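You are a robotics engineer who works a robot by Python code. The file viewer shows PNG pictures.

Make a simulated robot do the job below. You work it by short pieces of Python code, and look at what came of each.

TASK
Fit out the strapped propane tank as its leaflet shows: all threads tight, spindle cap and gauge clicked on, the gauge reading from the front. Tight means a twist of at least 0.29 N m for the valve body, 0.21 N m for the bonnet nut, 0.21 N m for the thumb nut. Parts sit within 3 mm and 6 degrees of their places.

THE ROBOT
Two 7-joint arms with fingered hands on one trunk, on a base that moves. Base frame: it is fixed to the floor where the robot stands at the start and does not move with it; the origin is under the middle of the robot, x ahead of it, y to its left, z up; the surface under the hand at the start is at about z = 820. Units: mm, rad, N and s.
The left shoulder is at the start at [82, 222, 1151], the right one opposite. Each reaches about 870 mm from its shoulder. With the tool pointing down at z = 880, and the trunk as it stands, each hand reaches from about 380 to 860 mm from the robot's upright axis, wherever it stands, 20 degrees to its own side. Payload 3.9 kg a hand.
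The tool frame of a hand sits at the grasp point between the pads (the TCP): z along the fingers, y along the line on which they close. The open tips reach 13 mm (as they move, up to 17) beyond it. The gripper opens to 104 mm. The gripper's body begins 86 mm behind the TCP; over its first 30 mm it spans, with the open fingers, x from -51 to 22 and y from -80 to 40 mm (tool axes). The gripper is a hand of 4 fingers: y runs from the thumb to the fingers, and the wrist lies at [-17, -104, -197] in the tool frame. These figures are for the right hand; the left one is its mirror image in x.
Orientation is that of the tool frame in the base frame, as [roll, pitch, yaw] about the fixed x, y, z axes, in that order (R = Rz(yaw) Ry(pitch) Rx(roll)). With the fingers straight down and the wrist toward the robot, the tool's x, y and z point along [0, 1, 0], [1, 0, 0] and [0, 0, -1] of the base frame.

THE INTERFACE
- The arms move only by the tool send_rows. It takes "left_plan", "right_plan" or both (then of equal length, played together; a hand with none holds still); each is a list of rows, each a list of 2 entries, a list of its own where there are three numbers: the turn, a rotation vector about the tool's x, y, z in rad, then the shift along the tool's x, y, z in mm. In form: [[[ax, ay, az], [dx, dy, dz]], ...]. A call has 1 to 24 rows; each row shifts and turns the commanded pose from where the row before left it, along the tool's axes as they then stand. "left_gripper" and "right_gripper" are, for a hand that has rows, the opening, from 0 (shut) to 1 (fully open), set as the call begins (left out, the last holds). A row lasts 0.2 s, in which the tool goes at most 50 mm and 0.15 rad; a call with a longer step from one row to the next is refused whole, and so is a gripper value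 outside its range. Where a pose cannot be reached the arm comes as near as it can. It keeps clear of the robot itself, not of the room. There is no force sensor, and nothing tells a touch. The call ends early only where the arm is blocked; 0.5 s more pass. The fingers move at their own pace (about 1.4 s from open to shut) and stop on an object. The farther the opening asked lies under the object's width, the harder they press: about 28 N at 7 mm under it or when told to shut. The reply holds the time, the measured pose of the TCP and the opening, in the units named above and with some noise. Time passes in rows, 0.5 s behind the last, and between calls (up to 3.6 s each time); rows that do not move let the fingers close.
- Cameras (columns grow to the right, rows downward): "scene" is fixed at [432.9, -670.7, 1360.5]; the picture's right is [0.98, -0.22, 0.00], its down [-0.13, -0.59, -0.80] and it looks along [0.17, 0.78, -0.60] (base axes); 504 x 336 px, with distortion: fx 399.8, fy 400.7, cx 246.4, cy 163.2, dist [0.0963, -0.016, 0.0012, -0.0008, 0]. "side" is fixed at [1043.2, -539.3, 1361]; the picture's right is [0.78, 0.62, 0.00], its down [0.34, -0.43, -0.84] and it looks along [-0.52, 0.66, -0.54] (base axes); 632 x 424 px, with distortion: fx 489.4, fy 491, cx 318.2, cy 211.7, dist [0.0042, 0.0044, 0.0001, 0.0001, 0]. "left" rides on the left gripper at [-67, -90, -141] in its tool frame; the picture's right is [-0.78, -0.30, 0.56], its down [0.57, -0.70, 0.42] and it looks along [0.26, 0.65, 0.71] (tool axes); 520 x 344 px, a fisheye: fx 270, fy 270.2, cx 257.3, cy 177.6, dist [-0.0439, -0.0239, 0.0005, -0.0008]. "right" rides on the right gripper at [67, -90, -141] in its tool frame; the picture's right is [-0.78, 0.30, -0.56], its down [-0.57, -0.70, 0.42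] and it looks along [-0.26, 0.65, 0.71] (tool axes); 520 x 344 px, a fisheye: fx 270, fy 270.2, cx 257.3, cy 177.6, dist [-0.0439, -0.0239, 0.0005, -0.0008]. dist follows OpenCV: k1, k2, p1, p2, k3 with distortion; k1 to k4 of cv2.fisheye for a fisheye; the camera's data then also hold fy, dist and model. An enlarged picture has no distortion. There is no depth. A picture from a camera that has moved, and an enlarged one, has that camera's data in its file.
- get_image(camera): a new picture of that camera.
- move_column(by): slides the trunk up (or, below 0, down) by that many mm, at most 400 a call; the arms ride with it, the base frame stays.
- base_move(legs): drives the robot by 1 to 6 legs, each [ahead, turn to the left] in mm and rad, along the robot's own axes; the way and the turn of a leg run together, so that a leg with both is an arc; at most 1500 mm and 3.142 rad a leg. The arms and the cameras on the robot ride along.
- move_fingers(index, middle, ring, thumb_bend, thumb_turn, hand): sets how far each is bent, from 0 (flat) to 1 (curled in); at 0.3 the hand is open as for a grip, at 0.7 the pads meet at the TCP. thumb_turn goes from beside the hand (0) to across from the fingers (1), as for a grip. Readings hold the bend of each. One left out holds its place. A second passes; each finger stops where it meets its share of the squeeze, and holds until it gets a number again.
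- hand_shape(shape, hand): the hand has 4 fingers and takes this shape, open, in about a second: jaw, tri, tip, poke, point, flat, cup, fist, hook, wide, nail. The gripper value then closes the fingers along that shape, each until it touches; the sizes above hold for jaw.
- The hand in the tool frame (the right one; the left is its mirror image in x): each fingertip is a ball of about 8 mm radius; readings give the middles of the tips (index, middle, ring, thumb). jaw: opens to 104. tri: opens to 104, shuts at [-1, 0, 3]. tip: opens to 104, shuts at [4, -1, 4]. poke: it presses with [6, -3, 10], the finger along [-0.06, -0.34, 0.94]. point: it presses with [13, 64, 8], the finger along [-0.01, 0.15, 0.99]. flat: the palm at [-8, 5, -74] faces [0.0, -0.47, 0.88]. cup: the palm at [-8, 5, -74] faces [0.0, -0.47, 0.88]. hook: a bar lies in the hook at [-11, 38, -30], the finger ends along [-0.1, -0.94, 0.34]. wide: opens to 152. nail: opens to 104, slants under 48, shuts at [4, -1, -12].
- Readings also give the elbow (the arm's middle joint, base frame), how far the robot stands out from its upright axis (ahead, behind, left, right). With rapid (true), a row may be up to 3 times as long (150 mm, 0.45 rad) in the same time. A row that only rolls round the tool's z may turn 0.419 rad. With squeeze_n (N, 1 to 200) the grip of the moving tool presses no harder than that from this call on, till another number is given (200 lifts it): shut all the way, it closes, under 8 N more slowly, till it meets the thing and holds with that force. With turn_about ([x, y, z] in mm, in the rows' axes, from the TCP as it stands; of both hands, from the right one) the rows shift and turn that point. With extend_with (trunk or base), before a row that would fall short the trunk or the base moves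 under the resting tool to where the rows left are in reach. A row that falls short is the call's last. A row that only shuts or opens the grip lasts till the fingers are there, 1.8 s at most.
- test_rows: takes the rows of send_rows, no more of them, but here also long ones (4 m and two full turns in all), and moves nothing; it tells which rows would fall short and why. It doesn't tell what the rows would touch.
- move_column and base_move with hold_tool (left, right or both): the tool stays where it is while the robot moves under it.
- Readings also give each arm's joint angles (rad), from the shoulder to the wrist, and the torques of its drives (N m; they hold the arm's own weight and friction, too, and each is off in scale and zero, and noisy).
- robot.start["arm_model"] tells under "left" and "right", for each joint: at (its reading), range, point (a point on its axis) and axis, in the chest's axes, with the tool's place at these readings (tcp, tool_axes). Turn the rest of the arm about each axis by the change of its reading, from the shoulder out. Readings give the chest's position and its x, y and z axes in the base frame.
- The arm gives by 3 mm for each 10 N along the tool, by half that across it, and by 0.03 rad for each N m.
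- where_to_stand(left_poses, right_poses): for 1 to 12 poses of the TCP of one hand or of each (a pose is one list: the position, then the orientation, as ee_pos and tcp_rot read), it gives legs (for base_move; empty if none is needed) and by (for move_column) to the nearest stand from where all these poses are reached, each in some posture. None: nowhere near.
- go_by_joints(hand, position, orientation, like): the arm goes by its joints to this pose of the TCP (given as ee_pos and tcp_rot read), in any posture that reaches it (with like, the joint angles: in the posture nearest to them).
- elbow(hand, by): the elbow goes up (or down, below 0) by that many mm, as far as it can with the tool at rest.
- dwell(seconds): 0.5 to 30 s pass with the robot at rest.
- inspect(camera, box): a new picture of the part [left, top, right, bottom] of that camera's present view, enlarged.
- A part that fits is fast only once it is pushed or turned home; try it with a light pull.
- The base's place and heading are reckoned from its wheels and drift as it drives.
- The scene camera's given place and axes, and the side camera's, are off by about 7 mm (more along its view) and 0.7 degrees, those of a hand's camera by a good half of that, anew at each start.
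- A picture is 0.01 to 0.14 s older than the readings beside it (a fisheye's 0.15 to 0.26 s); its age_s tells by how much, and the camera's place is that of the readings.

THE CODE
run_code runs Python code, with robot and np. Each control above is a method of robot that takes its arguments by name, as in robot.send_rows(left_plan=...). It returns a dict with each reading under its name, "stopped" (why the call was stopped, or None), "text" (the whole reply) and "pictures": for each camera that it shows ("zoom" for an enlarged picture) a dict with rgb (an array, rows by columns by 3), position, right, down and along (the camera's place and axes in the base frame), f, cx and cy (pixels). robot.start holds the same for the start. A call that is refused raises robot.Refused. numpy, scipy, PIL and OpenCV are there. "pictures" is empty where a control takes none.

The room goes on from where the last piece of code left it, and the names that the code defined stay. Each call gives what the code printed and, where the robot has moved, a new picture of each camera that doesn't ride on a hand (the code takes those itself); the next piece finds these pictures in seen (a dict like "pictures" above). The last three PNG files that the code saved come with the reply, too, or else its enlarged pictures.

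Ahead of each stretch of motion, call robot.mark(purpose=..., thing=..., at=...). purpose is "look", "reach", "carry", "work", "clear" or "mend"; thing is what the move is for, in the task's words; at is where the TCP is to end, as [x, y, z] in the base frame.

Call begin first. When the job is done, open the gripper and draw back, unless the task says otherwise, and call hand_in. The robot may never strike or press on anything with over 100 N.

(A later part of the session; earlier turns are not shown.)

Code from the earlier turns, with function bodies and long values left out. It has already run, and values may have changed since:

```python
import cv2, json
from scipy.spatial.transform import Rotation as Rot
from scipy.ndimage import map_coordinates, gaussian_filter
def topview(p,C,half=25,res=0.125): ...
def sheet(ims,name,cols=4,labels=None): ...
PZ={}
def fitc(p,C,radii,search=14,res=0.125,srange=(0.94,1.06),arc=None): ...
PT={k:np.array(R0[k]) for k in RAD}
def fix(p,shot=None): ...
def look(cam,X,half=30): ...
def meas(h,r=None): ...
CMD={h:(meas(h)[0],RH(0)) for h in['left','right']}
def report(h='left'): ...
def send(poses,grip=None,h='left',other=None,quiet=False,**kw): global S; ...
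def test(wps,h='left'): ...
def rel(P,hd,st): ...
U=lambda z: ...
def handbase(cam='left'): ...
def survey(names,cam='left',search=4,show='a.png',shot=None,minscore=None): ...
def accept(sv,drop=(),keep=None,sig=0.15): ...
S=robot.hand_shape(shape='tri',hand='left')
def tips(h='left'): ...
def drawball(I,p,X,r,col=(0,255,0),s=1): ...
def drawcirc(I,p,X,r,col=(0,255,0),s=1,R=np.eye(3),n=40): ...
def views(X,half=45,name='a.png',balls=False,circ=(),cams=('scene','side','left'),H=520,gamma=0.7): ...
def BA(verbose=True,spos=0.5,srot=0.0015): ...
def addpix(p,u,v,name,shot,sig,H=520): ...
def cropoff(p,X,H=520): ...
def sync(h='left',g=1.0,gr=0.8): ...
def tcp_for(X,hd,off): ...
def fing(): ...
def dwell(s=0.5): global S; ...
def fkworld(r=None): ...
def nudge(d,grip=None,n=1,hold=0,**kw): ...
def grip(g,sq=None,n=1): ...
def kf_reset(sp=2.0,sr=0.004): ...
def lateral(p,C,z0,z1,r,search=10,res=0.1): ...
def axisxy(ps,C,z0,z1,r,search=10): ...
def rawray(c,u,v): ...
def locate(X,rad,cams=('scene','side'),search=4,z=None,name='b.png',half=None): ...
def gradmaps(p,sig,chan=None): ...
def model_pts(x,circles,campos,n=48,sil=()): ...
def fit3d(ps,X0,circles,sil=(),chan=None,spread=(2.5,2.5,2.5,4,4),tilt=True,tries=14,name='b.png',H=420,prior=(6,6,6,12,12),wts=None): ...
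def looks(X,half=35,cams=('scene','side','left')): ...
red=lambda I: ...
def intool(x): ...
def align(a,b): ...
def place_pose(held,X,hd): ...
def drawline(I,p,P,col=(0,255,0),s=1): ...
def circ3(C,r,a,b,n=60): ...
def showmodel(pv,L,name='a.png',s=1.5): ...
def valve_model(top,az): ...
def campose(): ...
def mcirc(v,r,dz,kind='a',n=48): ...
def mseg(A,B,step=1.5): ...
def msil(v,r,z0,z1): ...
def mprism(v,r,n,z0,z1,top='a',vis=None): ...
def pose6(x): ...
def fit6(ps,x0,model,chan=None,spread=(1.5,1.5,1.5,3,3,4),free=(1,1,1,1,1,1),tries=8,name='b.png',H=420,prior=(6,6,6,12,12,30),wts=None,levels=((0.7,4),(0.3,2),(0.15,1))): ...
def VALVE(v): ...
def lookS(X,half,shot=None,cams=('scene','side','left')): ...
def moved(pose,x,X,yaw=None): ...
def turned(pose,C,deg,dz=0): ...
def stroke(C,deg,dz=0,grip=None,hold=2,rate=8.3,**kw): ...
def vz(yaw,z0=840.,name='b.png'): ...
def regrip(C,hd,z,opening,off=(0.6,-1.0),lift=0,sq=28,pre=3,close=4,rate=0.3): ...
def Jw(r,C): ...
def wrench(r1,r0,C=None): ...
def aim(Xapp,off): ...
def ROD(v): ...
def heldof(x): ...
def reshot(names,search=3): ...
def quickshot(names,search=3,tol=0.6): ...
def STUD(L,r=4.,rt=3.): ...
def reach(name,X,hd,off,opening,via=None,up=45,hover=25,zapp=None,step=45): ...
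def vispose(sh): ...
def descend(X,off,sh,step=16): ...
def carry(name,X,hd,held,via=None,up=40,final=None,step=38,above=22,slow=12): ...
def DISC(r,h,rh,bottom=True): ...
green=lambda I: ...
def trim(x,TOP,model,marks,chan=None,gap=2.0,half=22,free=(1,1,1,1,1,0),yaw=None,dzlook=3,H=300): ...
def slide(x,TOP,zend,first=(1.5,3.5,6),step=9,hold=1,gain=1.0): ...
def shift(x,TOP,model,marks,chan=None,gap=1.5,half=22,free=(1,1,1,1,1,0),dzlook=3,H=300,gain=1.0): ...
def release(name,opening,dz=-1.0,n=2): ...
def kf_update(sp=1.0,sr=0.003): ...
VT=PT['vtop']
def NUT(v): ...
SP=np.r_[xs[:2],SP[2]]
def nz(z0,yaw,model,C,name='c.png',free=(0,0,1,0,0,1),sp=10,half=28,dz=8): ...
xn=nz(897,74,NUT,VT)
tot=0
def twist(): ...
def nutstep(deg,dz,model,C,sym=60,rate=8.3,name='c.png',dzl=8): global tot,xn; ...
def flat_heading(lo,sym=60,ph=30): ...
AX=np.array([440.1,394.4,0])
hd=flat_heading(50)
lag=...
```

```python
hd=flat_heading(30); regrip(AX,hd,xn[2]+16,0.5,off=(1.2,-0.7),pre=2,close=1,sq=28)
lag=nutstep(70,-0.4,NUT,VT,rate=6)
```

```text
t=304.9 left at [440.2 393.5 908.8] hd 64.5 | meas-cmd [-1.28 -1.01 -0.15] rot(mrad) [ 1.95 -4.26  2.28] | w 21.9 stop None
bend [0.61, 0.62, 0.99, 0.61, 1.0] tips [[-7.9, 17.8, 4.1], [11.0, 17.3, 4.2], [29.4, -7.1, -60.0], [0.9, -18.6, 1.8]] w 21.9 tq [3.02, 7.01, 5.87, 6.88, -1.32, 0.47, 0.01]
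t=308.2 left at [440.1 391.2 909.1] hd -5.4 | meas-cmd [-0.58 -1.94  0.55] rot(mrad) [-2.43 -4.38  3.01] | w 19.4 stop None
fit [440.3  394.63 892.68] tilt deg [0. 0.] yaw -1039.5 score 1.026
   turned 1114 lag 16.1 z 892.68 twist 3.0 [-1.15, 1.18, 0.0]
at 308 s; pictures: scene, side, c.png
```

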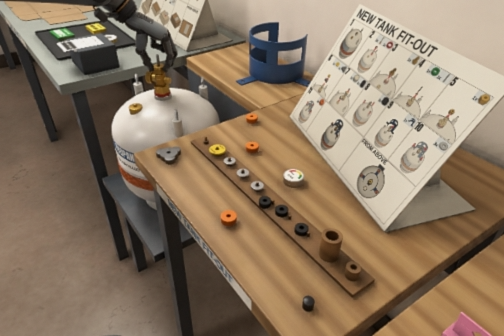

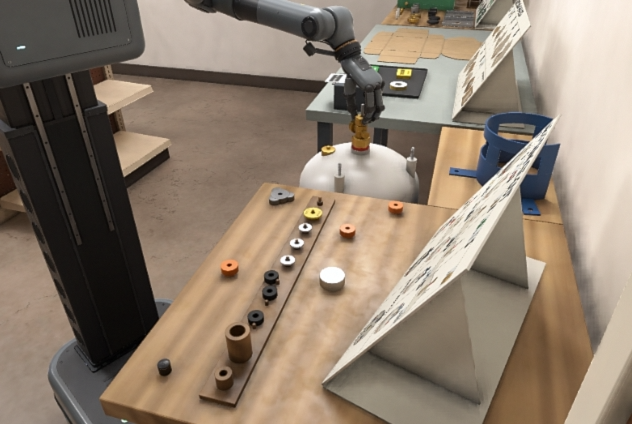

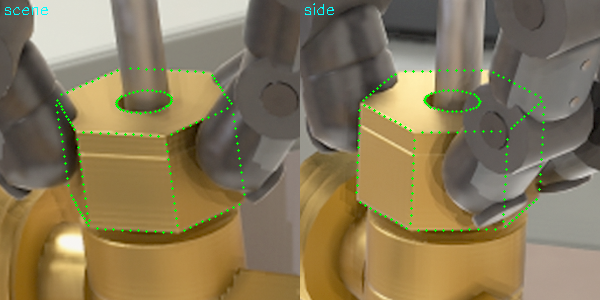

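```python
lag=nutstep(25,0,NUT,VT,rate=4); fing()
```

```text
t=310.3 left at [437.8 390.2 907.9] hd -29.4 | meas-cmd [-2.29 -2.81 -0.65] rot(mrad) [-2.3  -3.98 20.34] | w 20.0 stop None
fit [440.3  394.63 892.68] tilt deg [0. 0.] yaw -1048.9 score 0.843
   turned 1123 lag 15.6 z 892.68 twist 20.3 [-0.91, 0.99, -0.29]
bend [0.64, 0.63, 1.0, 0.62, 0.99] tips [[-8.5, 15.6, 2.7], [11.0, 17.3, 4.2], [29.9, -4.2, -63.5], [-4.2, -16.4, 2.6]] w 20.0 tq [2.11, 9.77, 12.03, 3.13, -0.91, 0.99, -0.29]
at 310 s; pictures: scene, side, c.png
```

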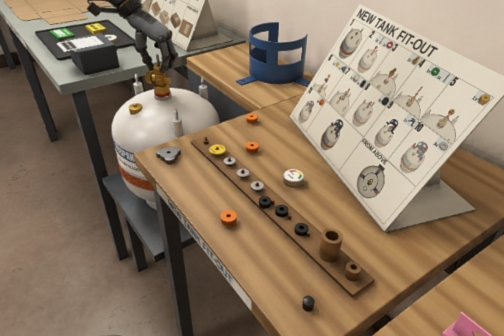

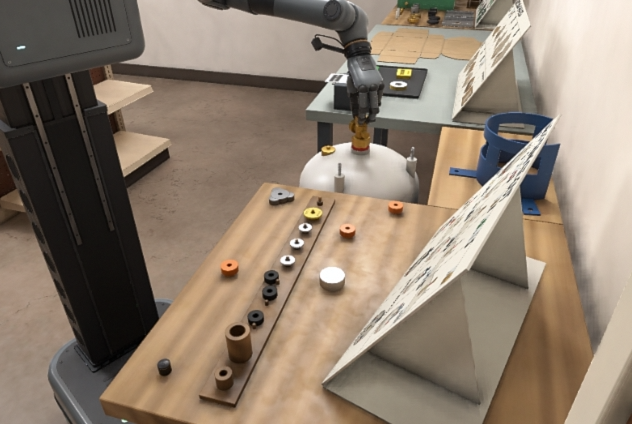

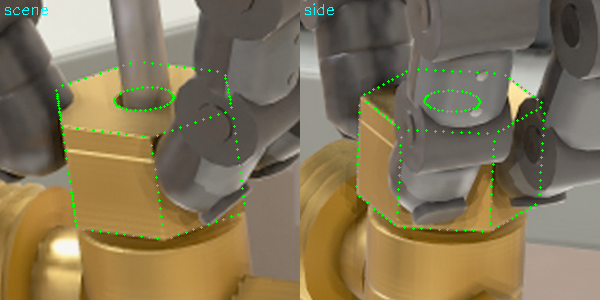

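```python
def letgo(name,opening,C):
    r1=S; c1=campose(); robot.mark(purpose='clear',thing=name,at=list(CMD['left'][0]))
    send([CMD['left']]*3,opening,quiet=True); r0=S; c0=campose()
    w=wrench(r1,r0,C); print('cam change',c1[0]-c0[0],1000*Rot.from_matrix(c1[1]@c0[1].T).as_rotvec()); return w
w=letgo('bonnet nut',0.62,np.r_[VT[:2],905]); kf_update()
xn=nz(892.7,np.degrees(xn[5]/100),NUT,VT); x3=vz(152,name=None)
# the handwheel
W=PT['wheel']; ims=[topview(look(c,W,45),W,40,0.2) for c in['scene','side']]; sheet(ims,'a.png',2); print(W)
```

```text
hand pushes: F [1.22 1.4  3.69] M [ 0.09  0.03 -0.39] +- [0.22 0.22 0.14] resid [-0.02 -0.06 -0.1   0.24 -0.05 -0.    0.  ]
cam change [ 0.04  1.07 -1.63] [ 1.83 -2.18 12.61]
fit [440.3  394.63 892.81] tilt deg [0. 0.] yaw -1048.2 score 0.980
fit [439.97 394.82 837.52] tilt deg [0. 0.] yaw 152.9 score 1.200
[436.98 101.53 832.98]
at 312 s; pictures: scene, side, c.png, a.png
```

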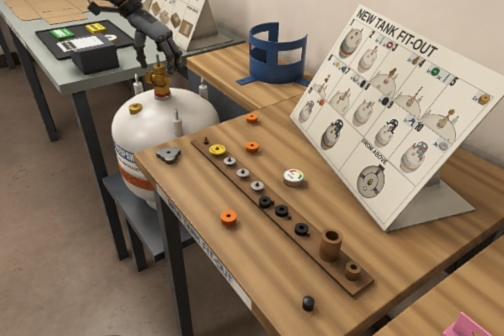

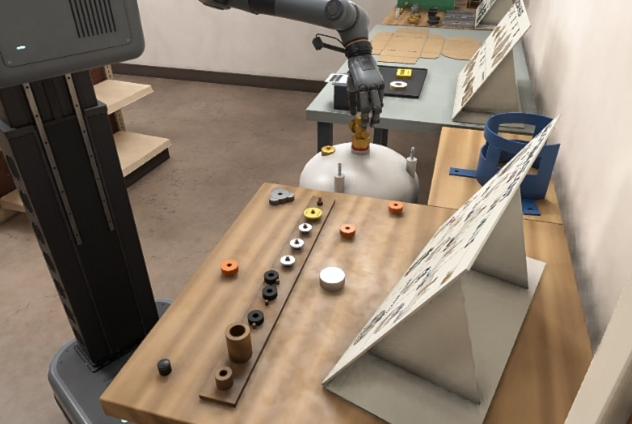

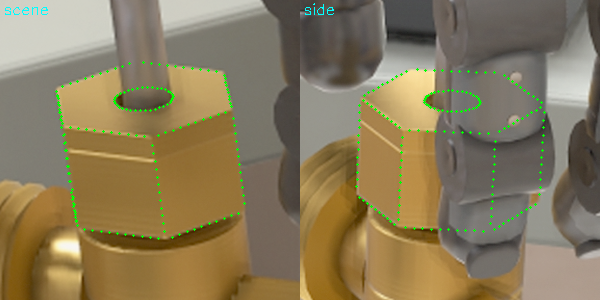

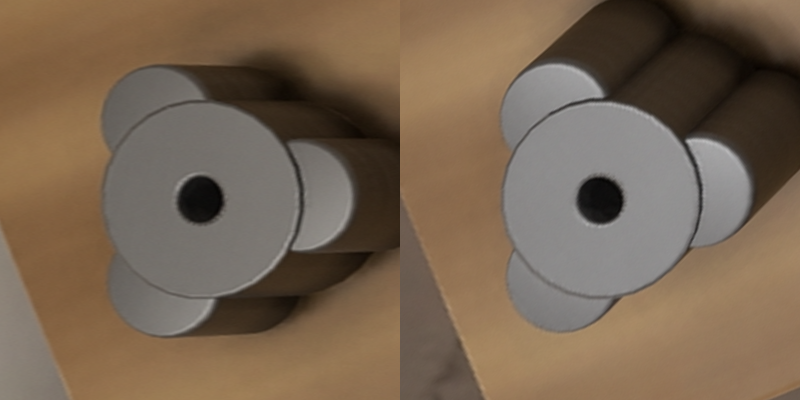

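```python
X=PT['wheel']
reach('handwheel',X-U(3.2),-88,[0.7,-4.5,3.7],0.68,via=[([500,250,975],-50,120)],up=55,hover=26)
sv=survey(['wheel','w2','w3','tn3','g1','g3','w1'],search=4,show='c.png')
```

```text
t=315.3 left at [436.4  95.4 859.7] hd -87.9 | meas-cmd [-0.04 -1.61  0.22] rot(mrad) [4.55 1.16 2.09] | w 69.4 stop None
bend [0.43, 0.43, 0.95, 0.44, 0.99] tips [[-10.5, 42.6, 4.2], [10.5, 42.7, 3.7], [30.1, -7.2, -53.7], [0.0, -44.4, 2.7]] w 69.4 tq [5.42, 8.2, 8.87, 4.25, -0.35, 0.48, 0.09]
[435.18  96.53 859.73] [-0.309, 1.223, -0.199, 2.278, 1.52, -1.002, -0.977]
shot 28 {'wheel': [-0.3, -0.9], 'w2': [-3.2, 2.7], 'w3': [3.3, 1.0], 'tn3': [-4.0, -3.5], 'g1': [2.5, 3.8], 'g3': [-4.2, -3.0], 'w1': [3.8, 3.9]}
at 315 s; pictures: scene, side, c.png
```

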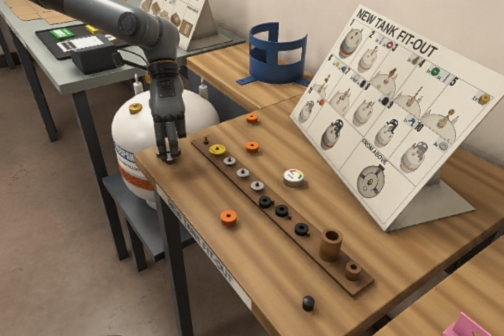

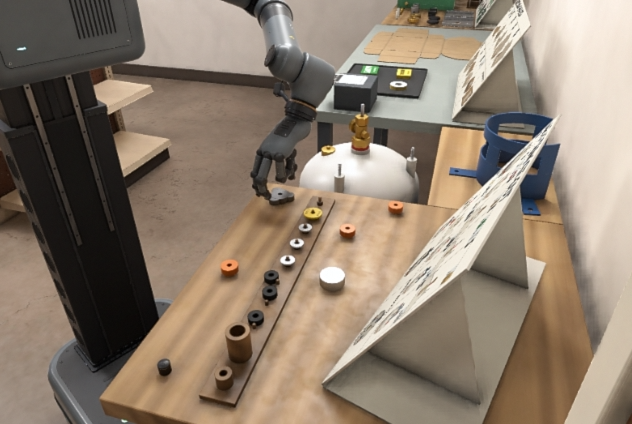

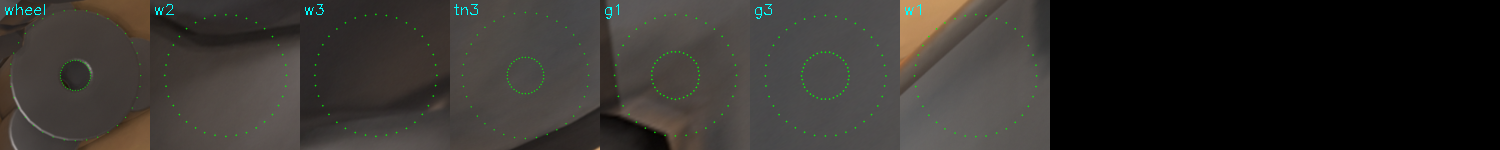

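```python
sh=quickshot(['wheel'])
descend(np.r_[X[:2],828.7],[0.7,-4.5,3.7],sh); grip(0.0,12,n=1)
p0,Rc=CMD['left']; robot.mark(purpose='carry',thing='handwheel',at=list(VT+U(20)))
send([(p0+U(z),Rc) for z in (2,6,14,24,24)]); fing()
def WHEEL(v):
    m=[mcirc(v,20,13),mcirc(v,4.7,13,n=36)]
    for k in range(3):
        c=19.5*np.array([np.cos(k*2.0944),np.sin(k*2.0944),0]); P,T=mcirc(v-c,11,12,n=36); ok=np.linalg.norm((P+c)[:,:2],axis=1)>21; m.append((P[ok]+c,T[ok]))
        P,T=mcirc(v-c,11,0,'n',36); ok=(np.linalg.norm((P+c)[:,:2],axis=1)>21)&(c@v>-0.3*np.linalg.norm(c)*np.hypot(v[0],v[1]))
        if ok.any(): m.append((P[ok]+c,T[ok]))
    return m
p,R=meas('left'); X0=p+R@[0.7,-4.5,13]
pr=looks(X0+U(6),42); x=fit6(pr,np.r_[X0,0,0,np.radians(-88)*100],WHEEL,spread=(2,2,2,4,4,5),tries=10,H=360); held=heldof(x); print(held)
```

```text
shot 29 {'wheel': [-0.3, -0.9]}
  used ['wheel'] [ 0.    0.76 -0.14 -0.77  0.02  0.04] [0.01]
vis [435.62  97.31 859.46] d [  0.82  -0.3  -27.06]
t=317.8 left at [436.4  97.1 832.9] hd -88.1 | meas-cmd [-0.9   0.86  0.5 ] rot(mrad) [ 0.16 -2.19 -1.26] | w 43.8 stop None
bend [0.53, 0.54, 0.95, 0.52, 1.0] tips [[-9.4, 28.6, 4.0], [11.5, 29.1, 4.0], [30.1, -7.2, -53.7], [-0.3, -31.0, 3.2]] w 43.8 tq [4.92, 8.41, 7.65, 3.16, -0.72, 0.11, -0.08]
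t=319.2 left at [437.4  96.9 857.2] hd -87.9 | meas-cmd [0.1  0.66 0.8 ] rot(mrad) [3.05 0.92 1.74] | w 40.1 stop None
bend [0.55, 0.55, 1.0, 0.54, 1.0] tips [[-9.5, 27.4, 4.3], [10.9, 26.4, 4.3], [29.0, -6.3, -63.2], [-0.8, -28.6, 2.6]] w 40.1 tq [6.39, 7.2, 8.19, 3.48, -0.35, 0.45, 0.03]
fit [437.13 100.58 844.07] tilt deg [-0.45 -0.95] yaw -86.8 score 0.968
(array([ 1.16, -3.89, 12.28]), array([-0.02, -0.01, -1.  ]))
at 319 s; pictures: scene, side, b.png
```

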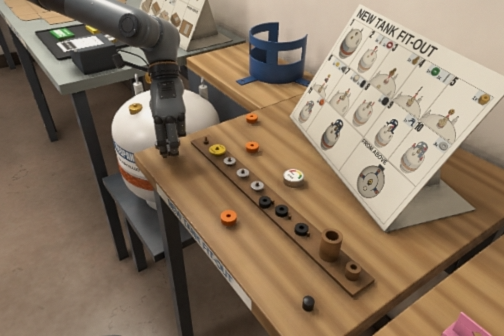

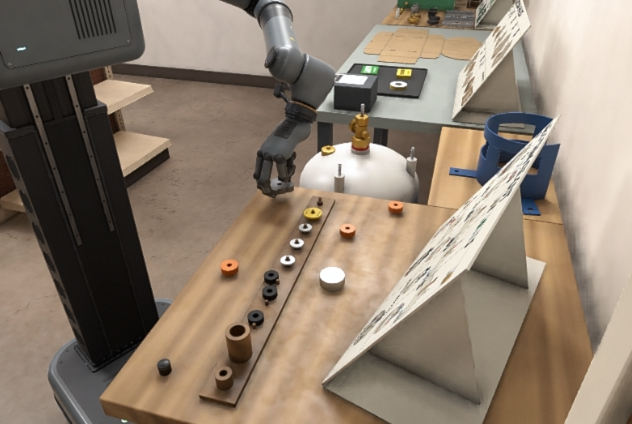

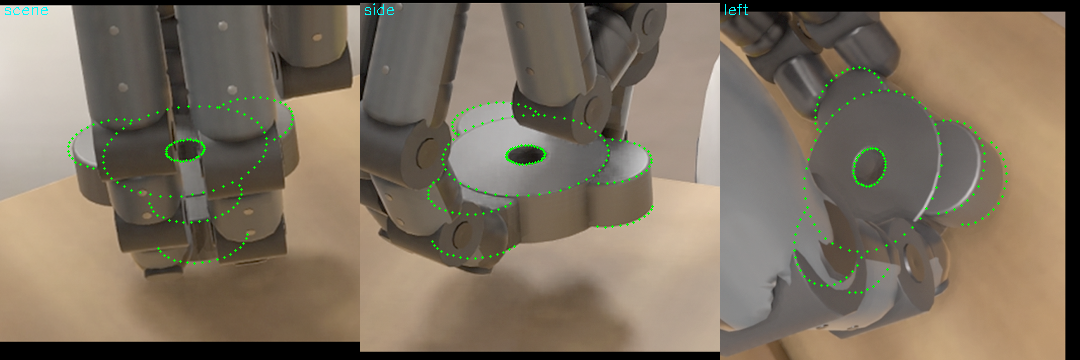

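```python
def spindle_top(pr,L=25):
    global SP
    xs=fit6(pr,np.r_[VT[:2],941,0,0,0],STUD(L),free=(1,1,1,1,1,0),spread=(.7,.7,.5,1,1,0),tries=8,name=None,prior=(3,3,3,4,4,4)); print('  spindle top',xs[:3]-VT); SP=xs[:3].copy()
spindle_top(looks(VT+U(28),25,('scene','side')))
carry('handwheel',SP+U(7),21,held,via=[([510,230,975],-30,120)],up=50,final=VT+U(22),slow=0.1)
sh=quickshot(['gpin','studR','studB'])
pr=lookS(SP+U(8),42,sh); x=fit6(pr,np.r_[SP+U(7),0,0,np.radians(22)*100],WHEEL,spread=(2,2,2,3,3,4),tries=10,H=360); print(x[:3]-SP)
```

```text
fit [439.85 396.6  940.11] tilt deg [3.34 1.9 ] yaw 0.0 score 1.193
  spindle top [-0.45  1.98 38.1 ]
t=323.9 left at [444.  395.7 960.7] hd 21.1 | meas-cmd [ 0.06 -1.46  1.33] rot(mrad) [-4.58 -5.89  2.67] | w 39.7 stop None
bend [0.55, 0.55, 1.0, 0.54, 1.0] tips [[-9.5, 27.4, 4.3], [10.9, 26.4, 4.3], [29.7, -4.9, -64.1], [-0.8, -28.6, 2.6]] w 39.7 tq [0.18, 7.55, 9.46, 4.37, -1.25, 0.8, 0.03]
[-0.857, 0.799, 0.599, 2.278, 0.784, -1.038, 0.503]
shot 30 {'gpin': [2.3, -0.0], 'studR': [1.7, 0.1], 'studB': [2.0, -0.6]}
  used ['gpin', 'studR', 'studB'] [-0.33  0.74 -1.53 -3.28 -0.65 -0.5 ] [0.02 0.05 0.05]
fit [439.19 396.69 947.37] tilt deg [-1.21  0.42] yaw 20.4 score 1.751
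[-0.66  0.08  7.25]
at 324 s; pictures: scene, side, b.png
```

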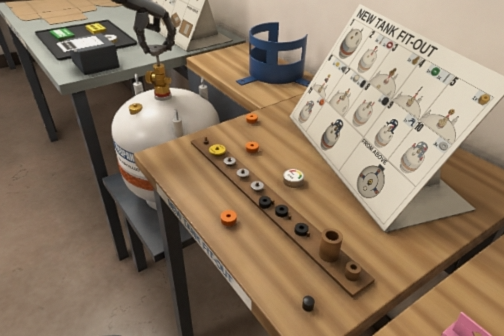

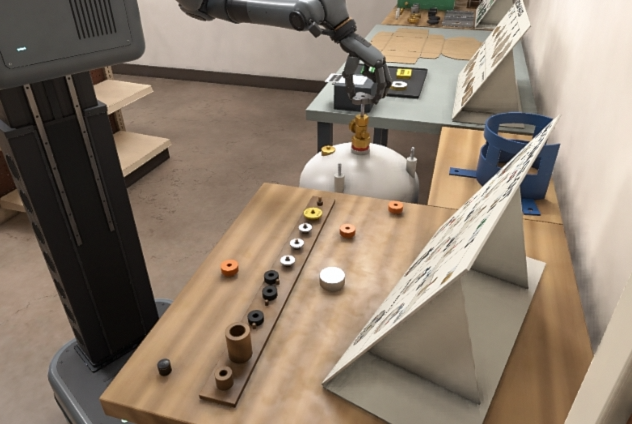

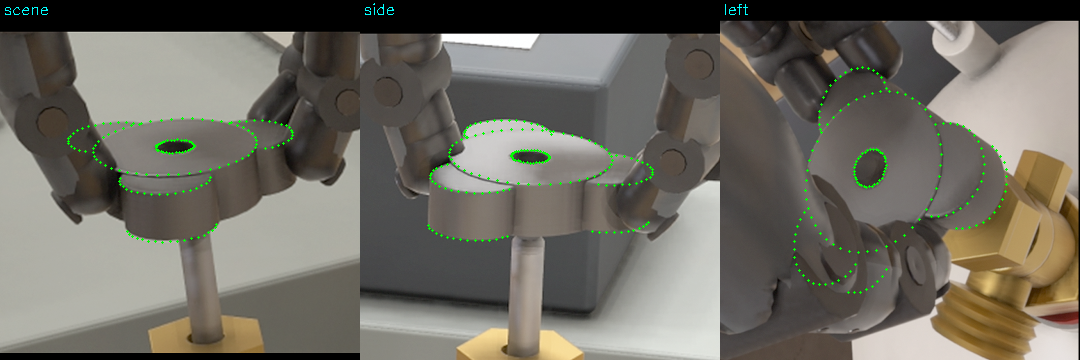

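```python
def spindle_axis(z0,z1):
    global SP
    pp=looks(np.r_[VT[:2],(z0+z1)/2],20,('scene','side')); C=axisxy(pp,VT,z0,z1,4,3); zm=(z0+z1)/2
    SP=np.r_[VT[:2]+(C[:2]-VT[:2])*min(1.3,(941-885)/(zm-885)),941.0]; print('  spindle top',SP-VT)
spindle_axis(915,921); spindle_axis(926,935); print(x[:3]-SP)
```

```text
axis [440.9  395.18] z 918.0 res [0. 0.] r [np.float64(4.0), np.float64(4.0)]
  spindle top [ 0.78  0.71 38.99]
axis [440.9  395.18] z 930.5 res [0. 0.] r [np.float64(4.0), np.float64(4.0)]
  spindle top [ 0.74  0.68 38.99]
[-1.85  1.38  6.37]
at 324 s; pictures: 974_zoom.png, 975_zoom.png, 976_zoom.png
```

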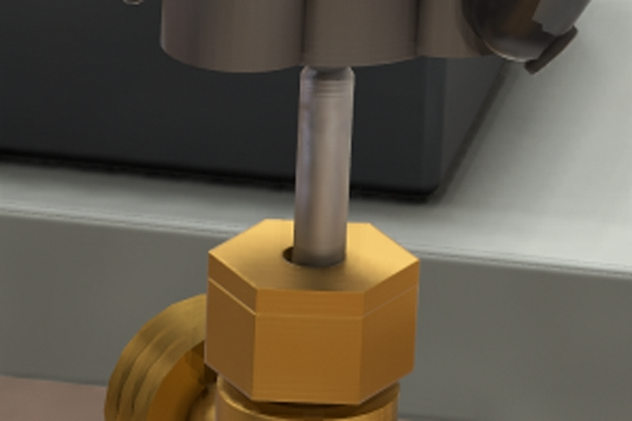

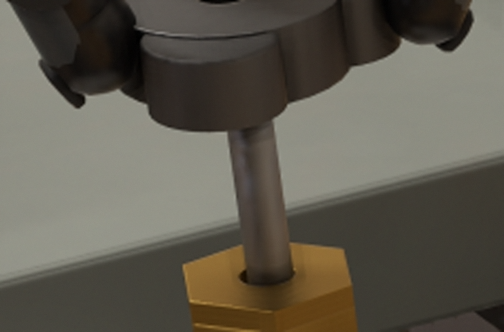

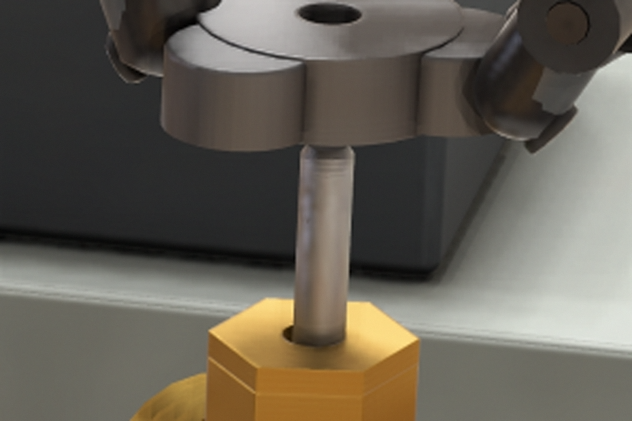

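```python
SP=np.array([440.9,395.18,941.0]); MK=['gpin','studR','studB']; F6=(1,1,1,1,1,1)
x=trim(x,SP,WHEEL,MK,gap=2.5,half=42,free=F6,yaw=22,dzlook=6)
if np.hypot(*(x[:2]-SP[:2]))>1.0: x=shift(x,SP,WHEEL,MK,gap=2,half=42,free=F6,dzlook=6)
assert np.hypot(*(x[:2]-SP[:2]))<1.2
NT=892.75+18
slide(x,SP,NT+0.5)
pr=looks(np.r_[VT[:2],NT+6],42); x=fit6(pr,np.r_[VT[:2],NT,0,0,np.radians(22)*100],WHEEL,spread=(1,1,3,3,3,4),tries=10,H=360,name='c.png')
```

```text
t=325.0 left at [445.  394.3 956.2] hd 22.6 | meas-cmd [-0.54 -0.75  0.27] rot(mrad) [ 0.71 -0.49  0.4 ] | w 39.7 stop None
shot 31 {'gpin': [0.1, -0.2], 'studR': [-0.5, 0.5], 'studB': [-0.9, -0.4]}
  used ['gpin', 'studR', 'studB'] [-0.6  -0.72 -0.99 -0.07  0.41  0.34] [0.08 0.09 0.03]
fit [440.55 395.3  943.43] tilt deg [0.04 0.34] yaw 21.6 score 1.781
off [-0.35  0.12  2.43]
t=326.8 left at [443.9 395.7 922.1] hd 22.5 | meas-cmd [-1.99  0.76 -1.65] rot(mrad) [ 1.09 -1.42 -1.6 ] | w 39.7 stop None
bend [0.55, 0.55, 1.0, 0.54, 1.0] tips [[-9.5, 27.4, 4.3], [10.9, 26.4, 4.3], [29.7, -4.9, -64.1], [-0.8, -28.6, 2.6]] w 39.7 tq [0.59, 6.51, 9.58, 4.55, -1.28, 0.78, 0.06]
fit [440.41 395.35 911.38] tilt deg [ 0.2  -0.12] yaw 23.6 score 1.306
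at 327 s; pictures: scene, side, b.png, c.png
```

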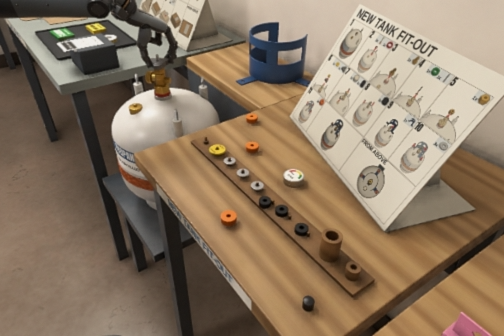

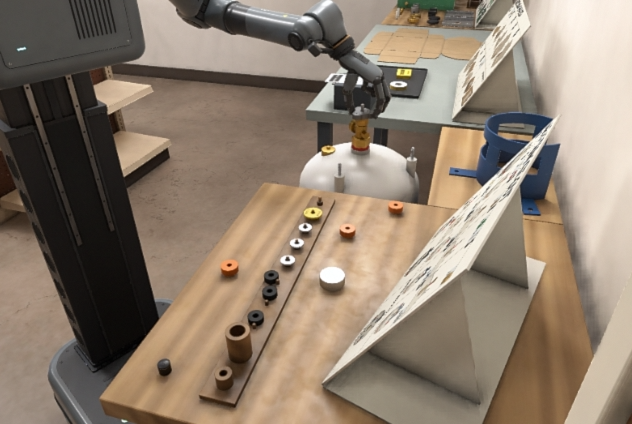

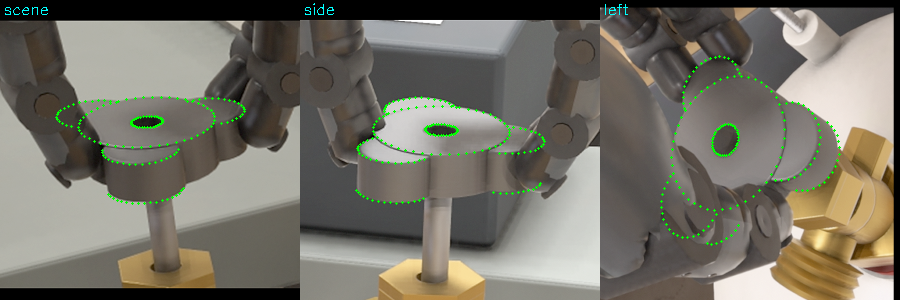

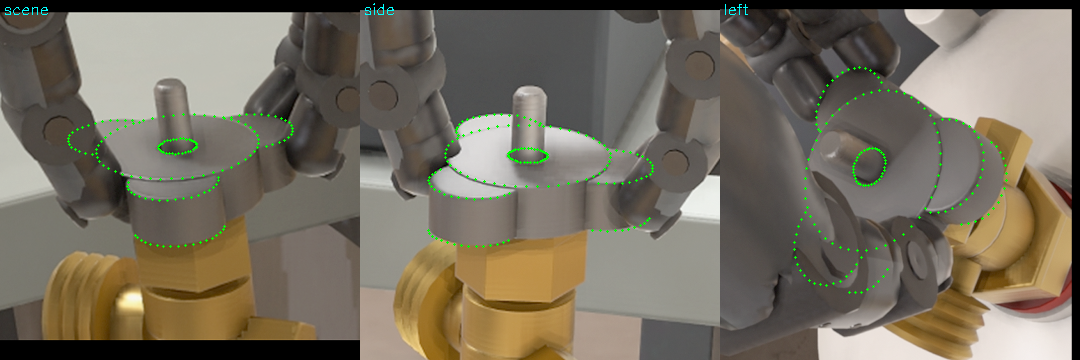

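```python
release('handwheel',0.62,-0.7)
X=PT['yellow']
reach('yellow disc',X-U(2),15,[0.8,-0.5,3.6],0.55,via=[([530,250,975],18,120)],up=45,hover=24)
sv=survey(['yellow','w1','w2','w3','tn2'],search=4,show='c.png')
pr=looks(np.r_[VT[:2],NT+6],42,('scene','side')); xw=fit6(pr,np.r_[VT[:2],NT,0,0,np.radians(22)*100],WHEEL,free=(0,0,1,0,0,1),tries=6,H=300)
```

```text
t=332.2 left at [544.8  80.5 863.8] hd 15.1 | meas-cmd [ 1.28  1.38 -1.91] rot(mrad) [0.29 2.76 2.41] | w 56.5 stop None
bend [0.48, 0.48, 0.95, 0.48, 1.0] tips [[-10.0, 36.5, 3.9], [11.5, 36.0, 3.6], [30.2, -7.1, -53.6], [-0.1, -36.9, 2.9]] w 56.5 tq [7.24, 4.6, 6.72, 6.58, -1.44, 0.36, 0.02]
[544.84  81.4  864.76] [-0.112, 0.785, -0.564, 2.196, -0.028, -1.349, 1.204]
shot 32 {'yellow': [1.1, 1.8], 'w1': [1.1, 1.4], 'w2': [1.3, 1.2], 'w3': [1.3, 0.9], 'tn2': [1.4, 1.6]}
fit [440.3  394.63 911.25] tilt deg [0. 0.] yaw 21.9 score 0.666
at 332 s; pictures: scene, side, c.png, b.png
```

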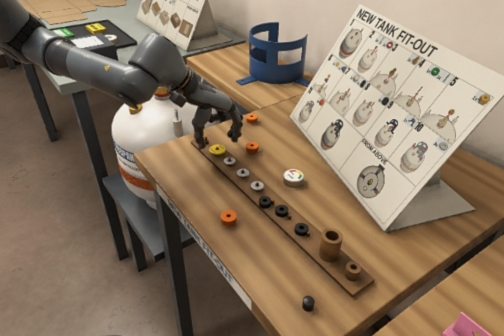

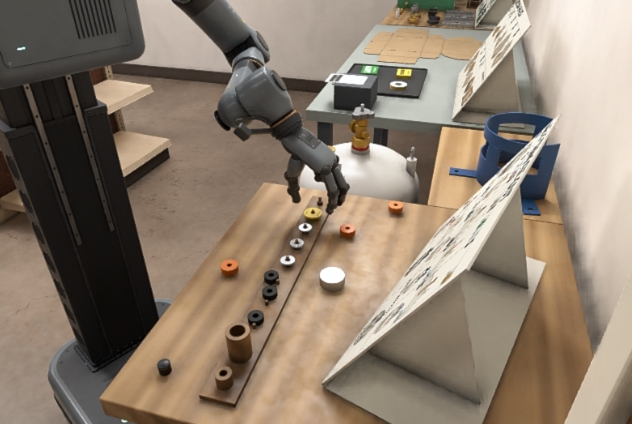

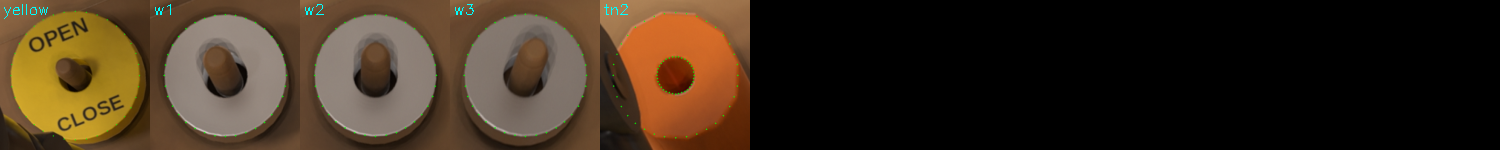

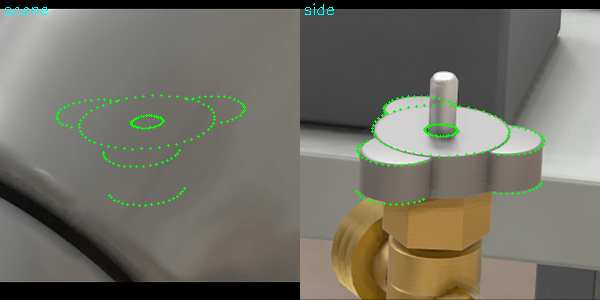

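```python
accept(sv); BA(False,spos=0.8,srot=0.002); X=PT['yellow']; VT=PT['vtop']
descend(X-U(2.4),[0.8,-0.5,3.5],sv[0]); grip(0.0,7,n=1)
ps=views(X,32,H=300)
yel=lambda I:10*((I[...,0]+I[...,1])/2-I[...,2])/(I.sum(2)/1.5+30)+0.4*np.sqrt(I[...,1]+10)
YD=DISC(18,4,4.7)
carry('yellow disc',SP+U(7),15,(np.array([1.5,0,5.5]),np.array([0,0,-1.])),via=[([530,250,970],15,100)],final=VT+U(33))
sh=quickshot(MK); spindle_axis(928,934)
pr=lookS(SP+U(6),30,sh); x=fit6(pr,np.r_[SP+U(7),0,0,0],YD,chan=yel,free=(1,1,1,1,1,0),spread=(2,2,2,6,6,0),tries=14,H=360); print(x[:3]-SP,heldof(x))
```

```text
vis [544.24  80.35 863.93] d [ -0.73  -1.15 -22.69]
t=335.0 left at [543.6  78.1 842.4] hd 15.1 | meas-cmd [ 0.26 -0.42  0.17] rot(mrad) [-0.39  2.14  1.49] | w 26.2 stop None
bend [0.6, 0.61, 0.97, 0.59, 1.0] tips [[-9.2, 20.1, 3.8], [11.4, 20.4, 3.9], [29.9, -6.9, -55.9], [0.5, -25.5, 2.8]] w 26.2 tq [6.99, 3.95, 6.34, 6.62, -1.5, 0.32, -0.04]
t=338.8 left at [439.2 393.2 954. ] hd 15.1 | meas-cmd [-2.09 -0.53  0.5 ] rot(mrad) [0.29 2.76 2.41] | w 26.3 stop None
bend [0.61, 0.62, 1.0, 0.59, 1.0] tips [[-9.2, 20.1, 3.8], [11.1, 19.2, 4.1], [30.0, -4.1, -64.0], [0.5, -25.5, 2.8]] w 26.3 tq [-0.46, 7.2, 9.45, 4.05, -1.3, 0.62, 0.05]
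[-0.876, 0.794, 0.6, 2.272, 0.834, -0.993, 0.367]
shot 33 {'gpin': [-0.4, -0.6], 'studR': [-0.7, -0.1], 'studB': [-1.0, -0.6]}
  used ['gpin', 'studR', 'studB'] [-0.7  -0.53 -0.15  0.28  0.24  0.37] [0.08 0.08 0.04]
axis [440.51 395.07] z 931.0 res [0. 0.] r [np.float64(4.0), np.float64(4.0)]
  spindle top [ 0.24  0.52 38.99]
fit [438.9  395.78 948.2 ] tilt deg [-0.15  0.75] yaw 0.0 score 1.192
[-1.65  0.62  7.2 ] (array([ 0.78, -0.11,  6.03]), array([ 0.  ,  0.01, -1.  ]))
at 339 s; pictures: scene, side, a.png, b.png
```

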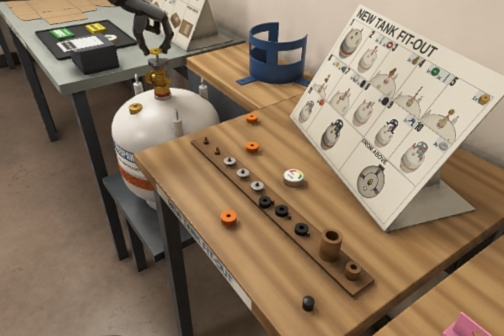

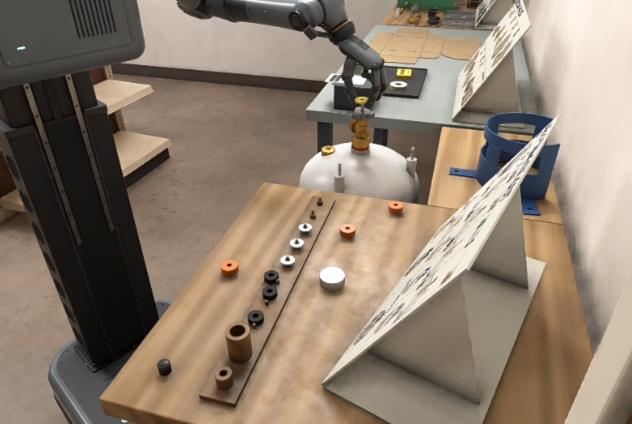

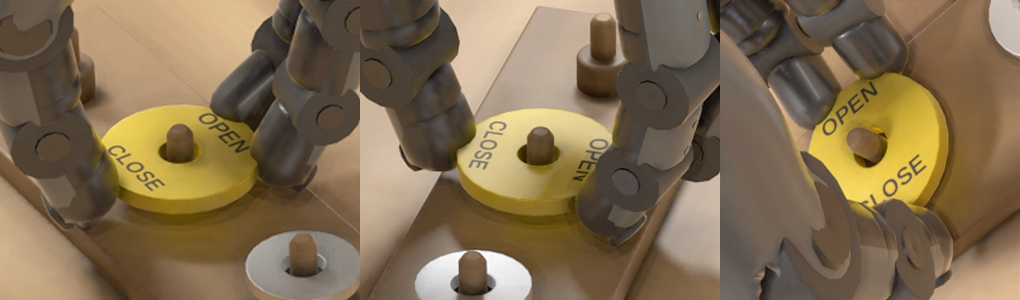

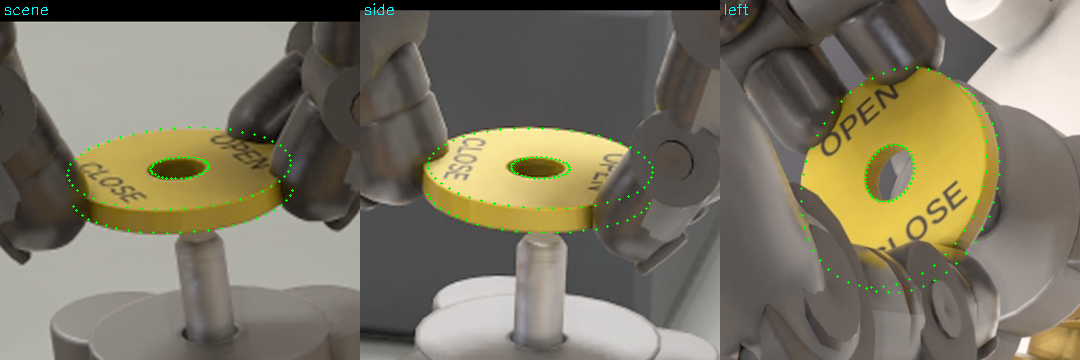

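```python
x=shift(x,SP,YD,MK,yel,gap=0.0,half=30)
if np.hypot(*(x[:2]-SP[:2]))>1.0: x=shift(x,SP,YD,MK,yel,gap=2,half=30)
assert np.hypot(*(x[:2]-SP[:2]))<1.2
slide(x,SP,930.5,hold=2)
pr=looks(np.r_[VT[:2],931],30); x=fit6(pr,np.r_[VT[:2],931,0,0,0],YD,chan=yel,free=(1,1,1,1,1,0),spread=(1,1,3,4,4,0),tries=10,H=300,name='c.png')
assert x[2]<934 and np.hypot(*(x[:2]-VT[:2]))<2
release('yellow disc',0.5,-0.3)
pr=looks(np.r_[VT[:2],927],30); x=fit6(pr,np.r_[VT[:2],924.5,0,0,0],YD,chan=yel,free=(1,1,1,1,1,0),spread=(1,1,2,3,3,0),tries=8,H=300,name='a.png')
```

```text
t=339.7 left at [440.9 394.8 951.2] hd 15.1 | meas-cmd [-1.31  1.88  1.84] rot(mrad) [0.19 2.23 1.72] | w 26.3 stop None
shot 34 {'gpin': [-1.4, 0.6], 'studR': [-1.5, 0.4], 'studB': [-1.0, 0.5]}
  used ['gpin', 'studR', 'studB'] [ 0.12 -1.04  0.81 -0.01  0.61 -1.75] [0.05 0.06 0.06]
fit [439.76 395.71 944.07] tilt deg [-0.2   0.68] yaw 0.0 score 1.241
off [-0.79  0.55  3.07]
t=341.0 left at [443.4 393.  935.1] hd 15.1 | meas-cmd [ 0.4   0.63 -0.7 ] rot(mrad) [0.71 0.3  1.72] | w 26.3 stop None
bend [0.61, 0.62, 1.0, 0.59, 1.0] tips [[-9.2, 20.1, 3.8], [11.1, 19.2, 4.1], [30.0, -4.1, -64.0], [0.5, -25.5, 2.8]] w 26.3 tq [0.12, 7.1, 9.32, 3.88, -1.1, 0.66, -0.04]
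fit [441.64 394.31 929.55] tilt deg [0.05 0.82] yaw 0.0 score 1.063
fit [440.89 394.21 923.88] tilt deg [-0.18  0.1 ] yaw 0.0 score 1.447
at 343 s; pictures: scene, side, b.png, c.png, a.png
```

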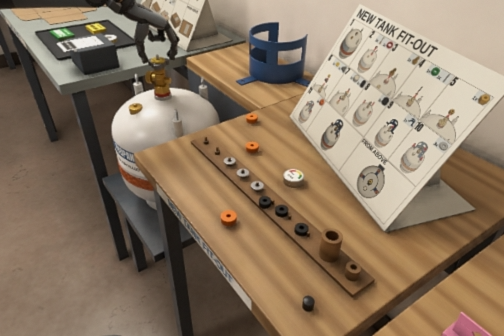

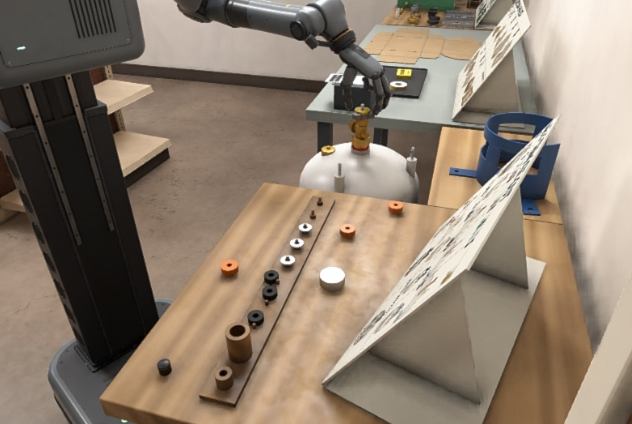

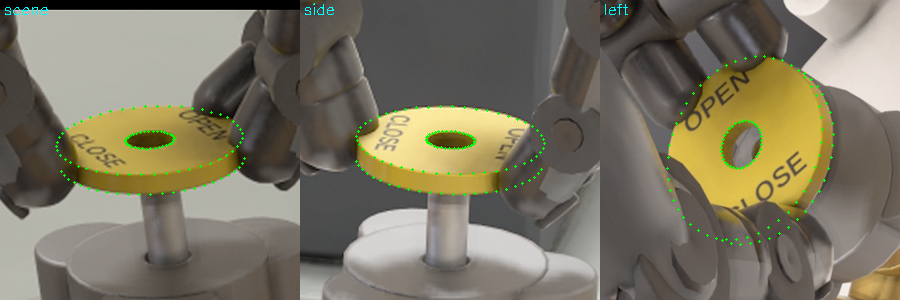

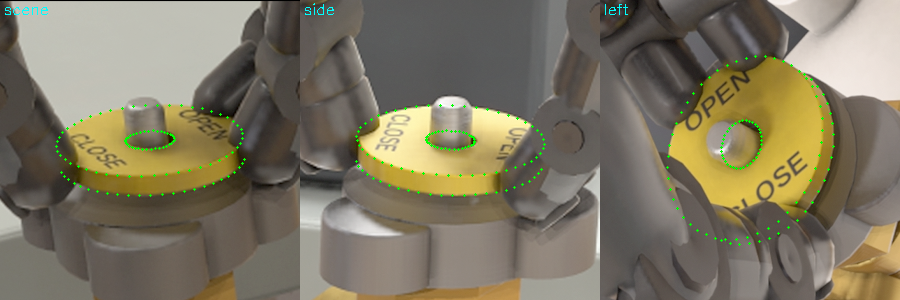

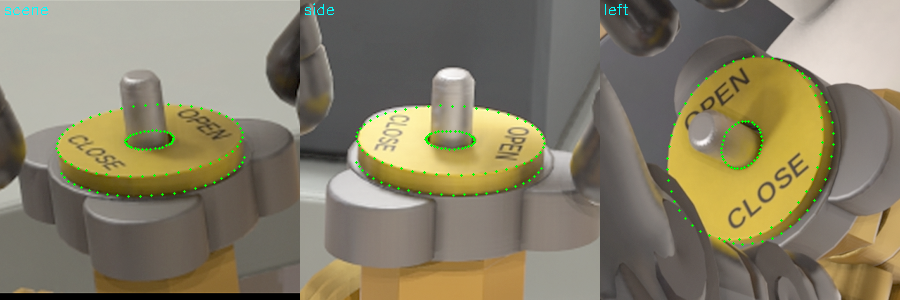

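```python
G=PT['gauge']; print(G,PT['gpin'])
def dial(p,C,show=None):
    T=topview(p,C,24,0.1).astype(float); n=T.shape[0]; c0=(n-1)/2
    a=np.radians(np.arange(0,360,0.5)); rr=np.linspace(12.8,15.8,7)[:,None]
    rows=c0-rr*np.cos(a)/0.1; cols=c0-rr*np.sin(a)/0.1
    v=np.stack([map_coordinates(T[...,k],[rows,cols],order=1).mean(0) for k in range(3)],1)
    sat=(v.max(1)-v.min(1))/(v.max(1)+1); m=sat>(np.percentile(sat,15)+np.percentile(sat,75))/2
    e0=np.where(m&~np.roll(m,1))[0]*0.5; e1=np.where(~m&np.roll(m,1))[0]*0.5
    redg=(v[:,0]-v[:,1])/(v[:,0]+v[:,1]); 
    print('arc starts',e0,'ends',e1); return T.astype(np.uint8)
ims=[]
for c in['scene','side']:
    p=look(c,G,30); Y,_,_=fitc(p,G,[19],search=3); ims.append(dial(p,Y))
p=fix(PZ['gauge','right'],0); Y,_,_=fitc(p,G,[19],search=6); ims.append(dial(p,Y))
for I in ims:
    c=240; cv2.line(I,(c,c),(int(c-230*np.sin(np.radians(22))),int(c-230*np.cos(np.radians(22)))),(255,0,255),1)
    a=np.radians(22); q=np.array([c+120*np.sin(a),c+120*np.cos(a)]); t=np.array([np.cos(a),-np.sin(a)])*150; cv2.line(I,tuple((q-t).astype(int)),tuple((q+t).astype(int)),(255,0,255),1)
sheet(ims,'a.png',3)
print('front',np.degrees(np.arctan2(*(PT['gpin']-PT['neck'])[1::-1])),np.degrees(np.arctan2(*(PT['studB']-PT['neck'])[1::-1])))
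p0,Rc=CMD['left']; GP=PT['gpin']
for hd in[112,100,90]:
    print(hd,test([(p0+U(45),Rc),([600,150,975],50),(G+U(60),hd),(G,hd),(G+U(60),hd),([560,180,940],hd),(GP+[0,-60,110],hd),(GP+U(60),hd),(GP+U(10),hd)]).split('\n')[0][:170])
```

```text
[681.43 -41.44 837.25] [364.25 363.63 821.61]
arc starts [294.] ends [112.5]
arc starts [353.5] ends [113.]
arc starts [294.] ends [112.5]
front -157.67310098870576 22.27911360950632
112 left hand would fall short: row 6, 7 (row 6: joint 6, 7 at its end (1 is at the shoulder); short by 190.0 mm and 0.017 rad; another posture of the arm reaches the last po
100 every row is in reach
90 every row is in reach
at 343 s; pictures: scene, side, a.png
```

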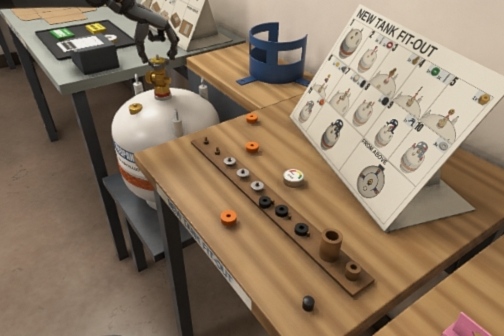

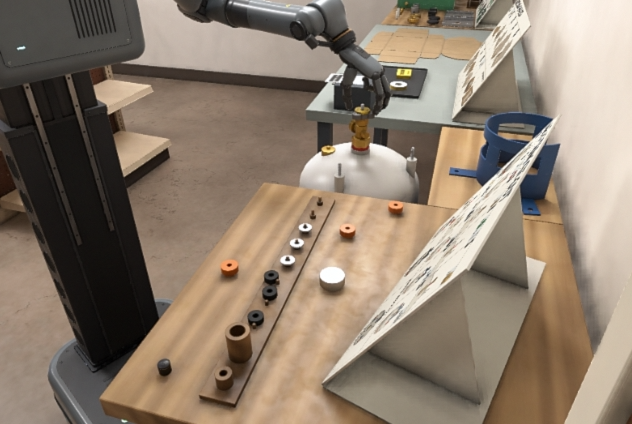

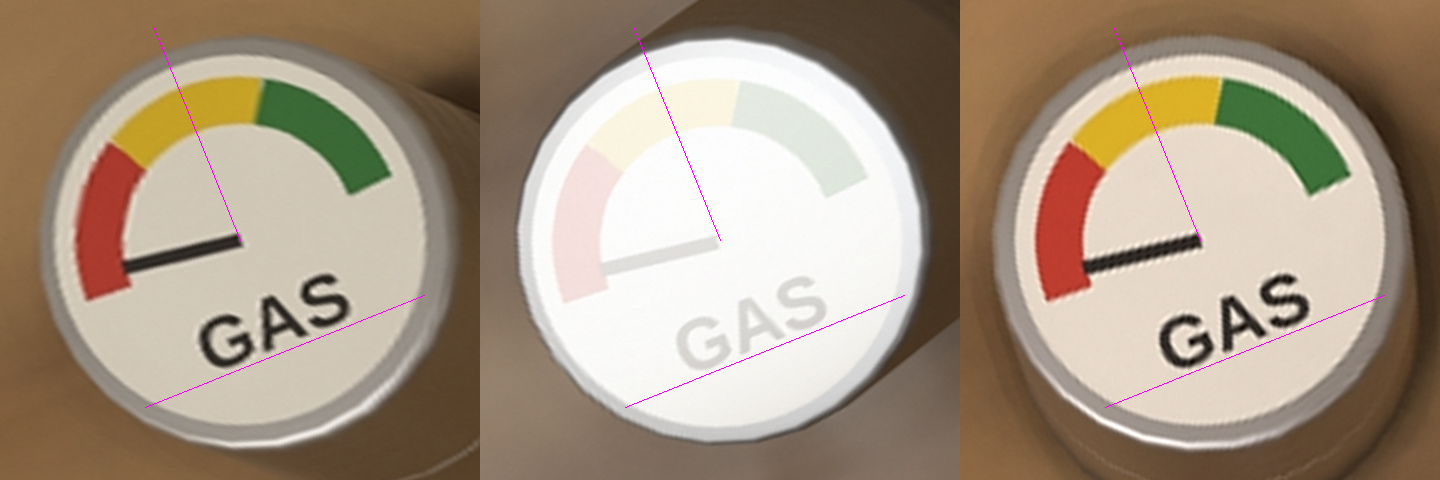

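```python
kf_update()
reach('gauge',G-U(6.5),96,[0.7,-0.7,3.7],0.6,via=[([600,170,975],55,150)],up=45,hover=25)
sv=survey(['gauge','w1','w2','w3','tn2','tn1'],search=4,show='c.png')
```

```text
t=346.2 left at [683.7 -42.5 858.8] hd 96.1 | meas-cmd [ 1.65 -1.83 -0.65] rot(mrad) [ 0.8  -1.93  0.87] | w 62.7 stop None
bend [0.46, 0.46, 0.95, 0.46, 1.0] tips [[-10.2, 38.6, 3.9], [11.7, 38.6, 3.8], [29.9, -6.6, -53.4], [1.6, -40.8, 3.1]] w 62.7 tq [17.75, 3.71, 7.63, 1.39, -1.43, -0.46, -0.03]
[681.8  -39.79 858.77] [1.051, 0.368, -1.248, 1.101, 0.894, -1.909, 2.7]
shot 35 {'gauge': [-3.2, -0.3], 'w1': [1.7, -0.7], 'w2': [-3.4, -3.5], 'w3': [-0.7, -0.4], 'tn2': [-1.5, -2.2], 'tn1': [-0.8, -0.6]}
at 346 s; pictures: scene, side, c.png
```

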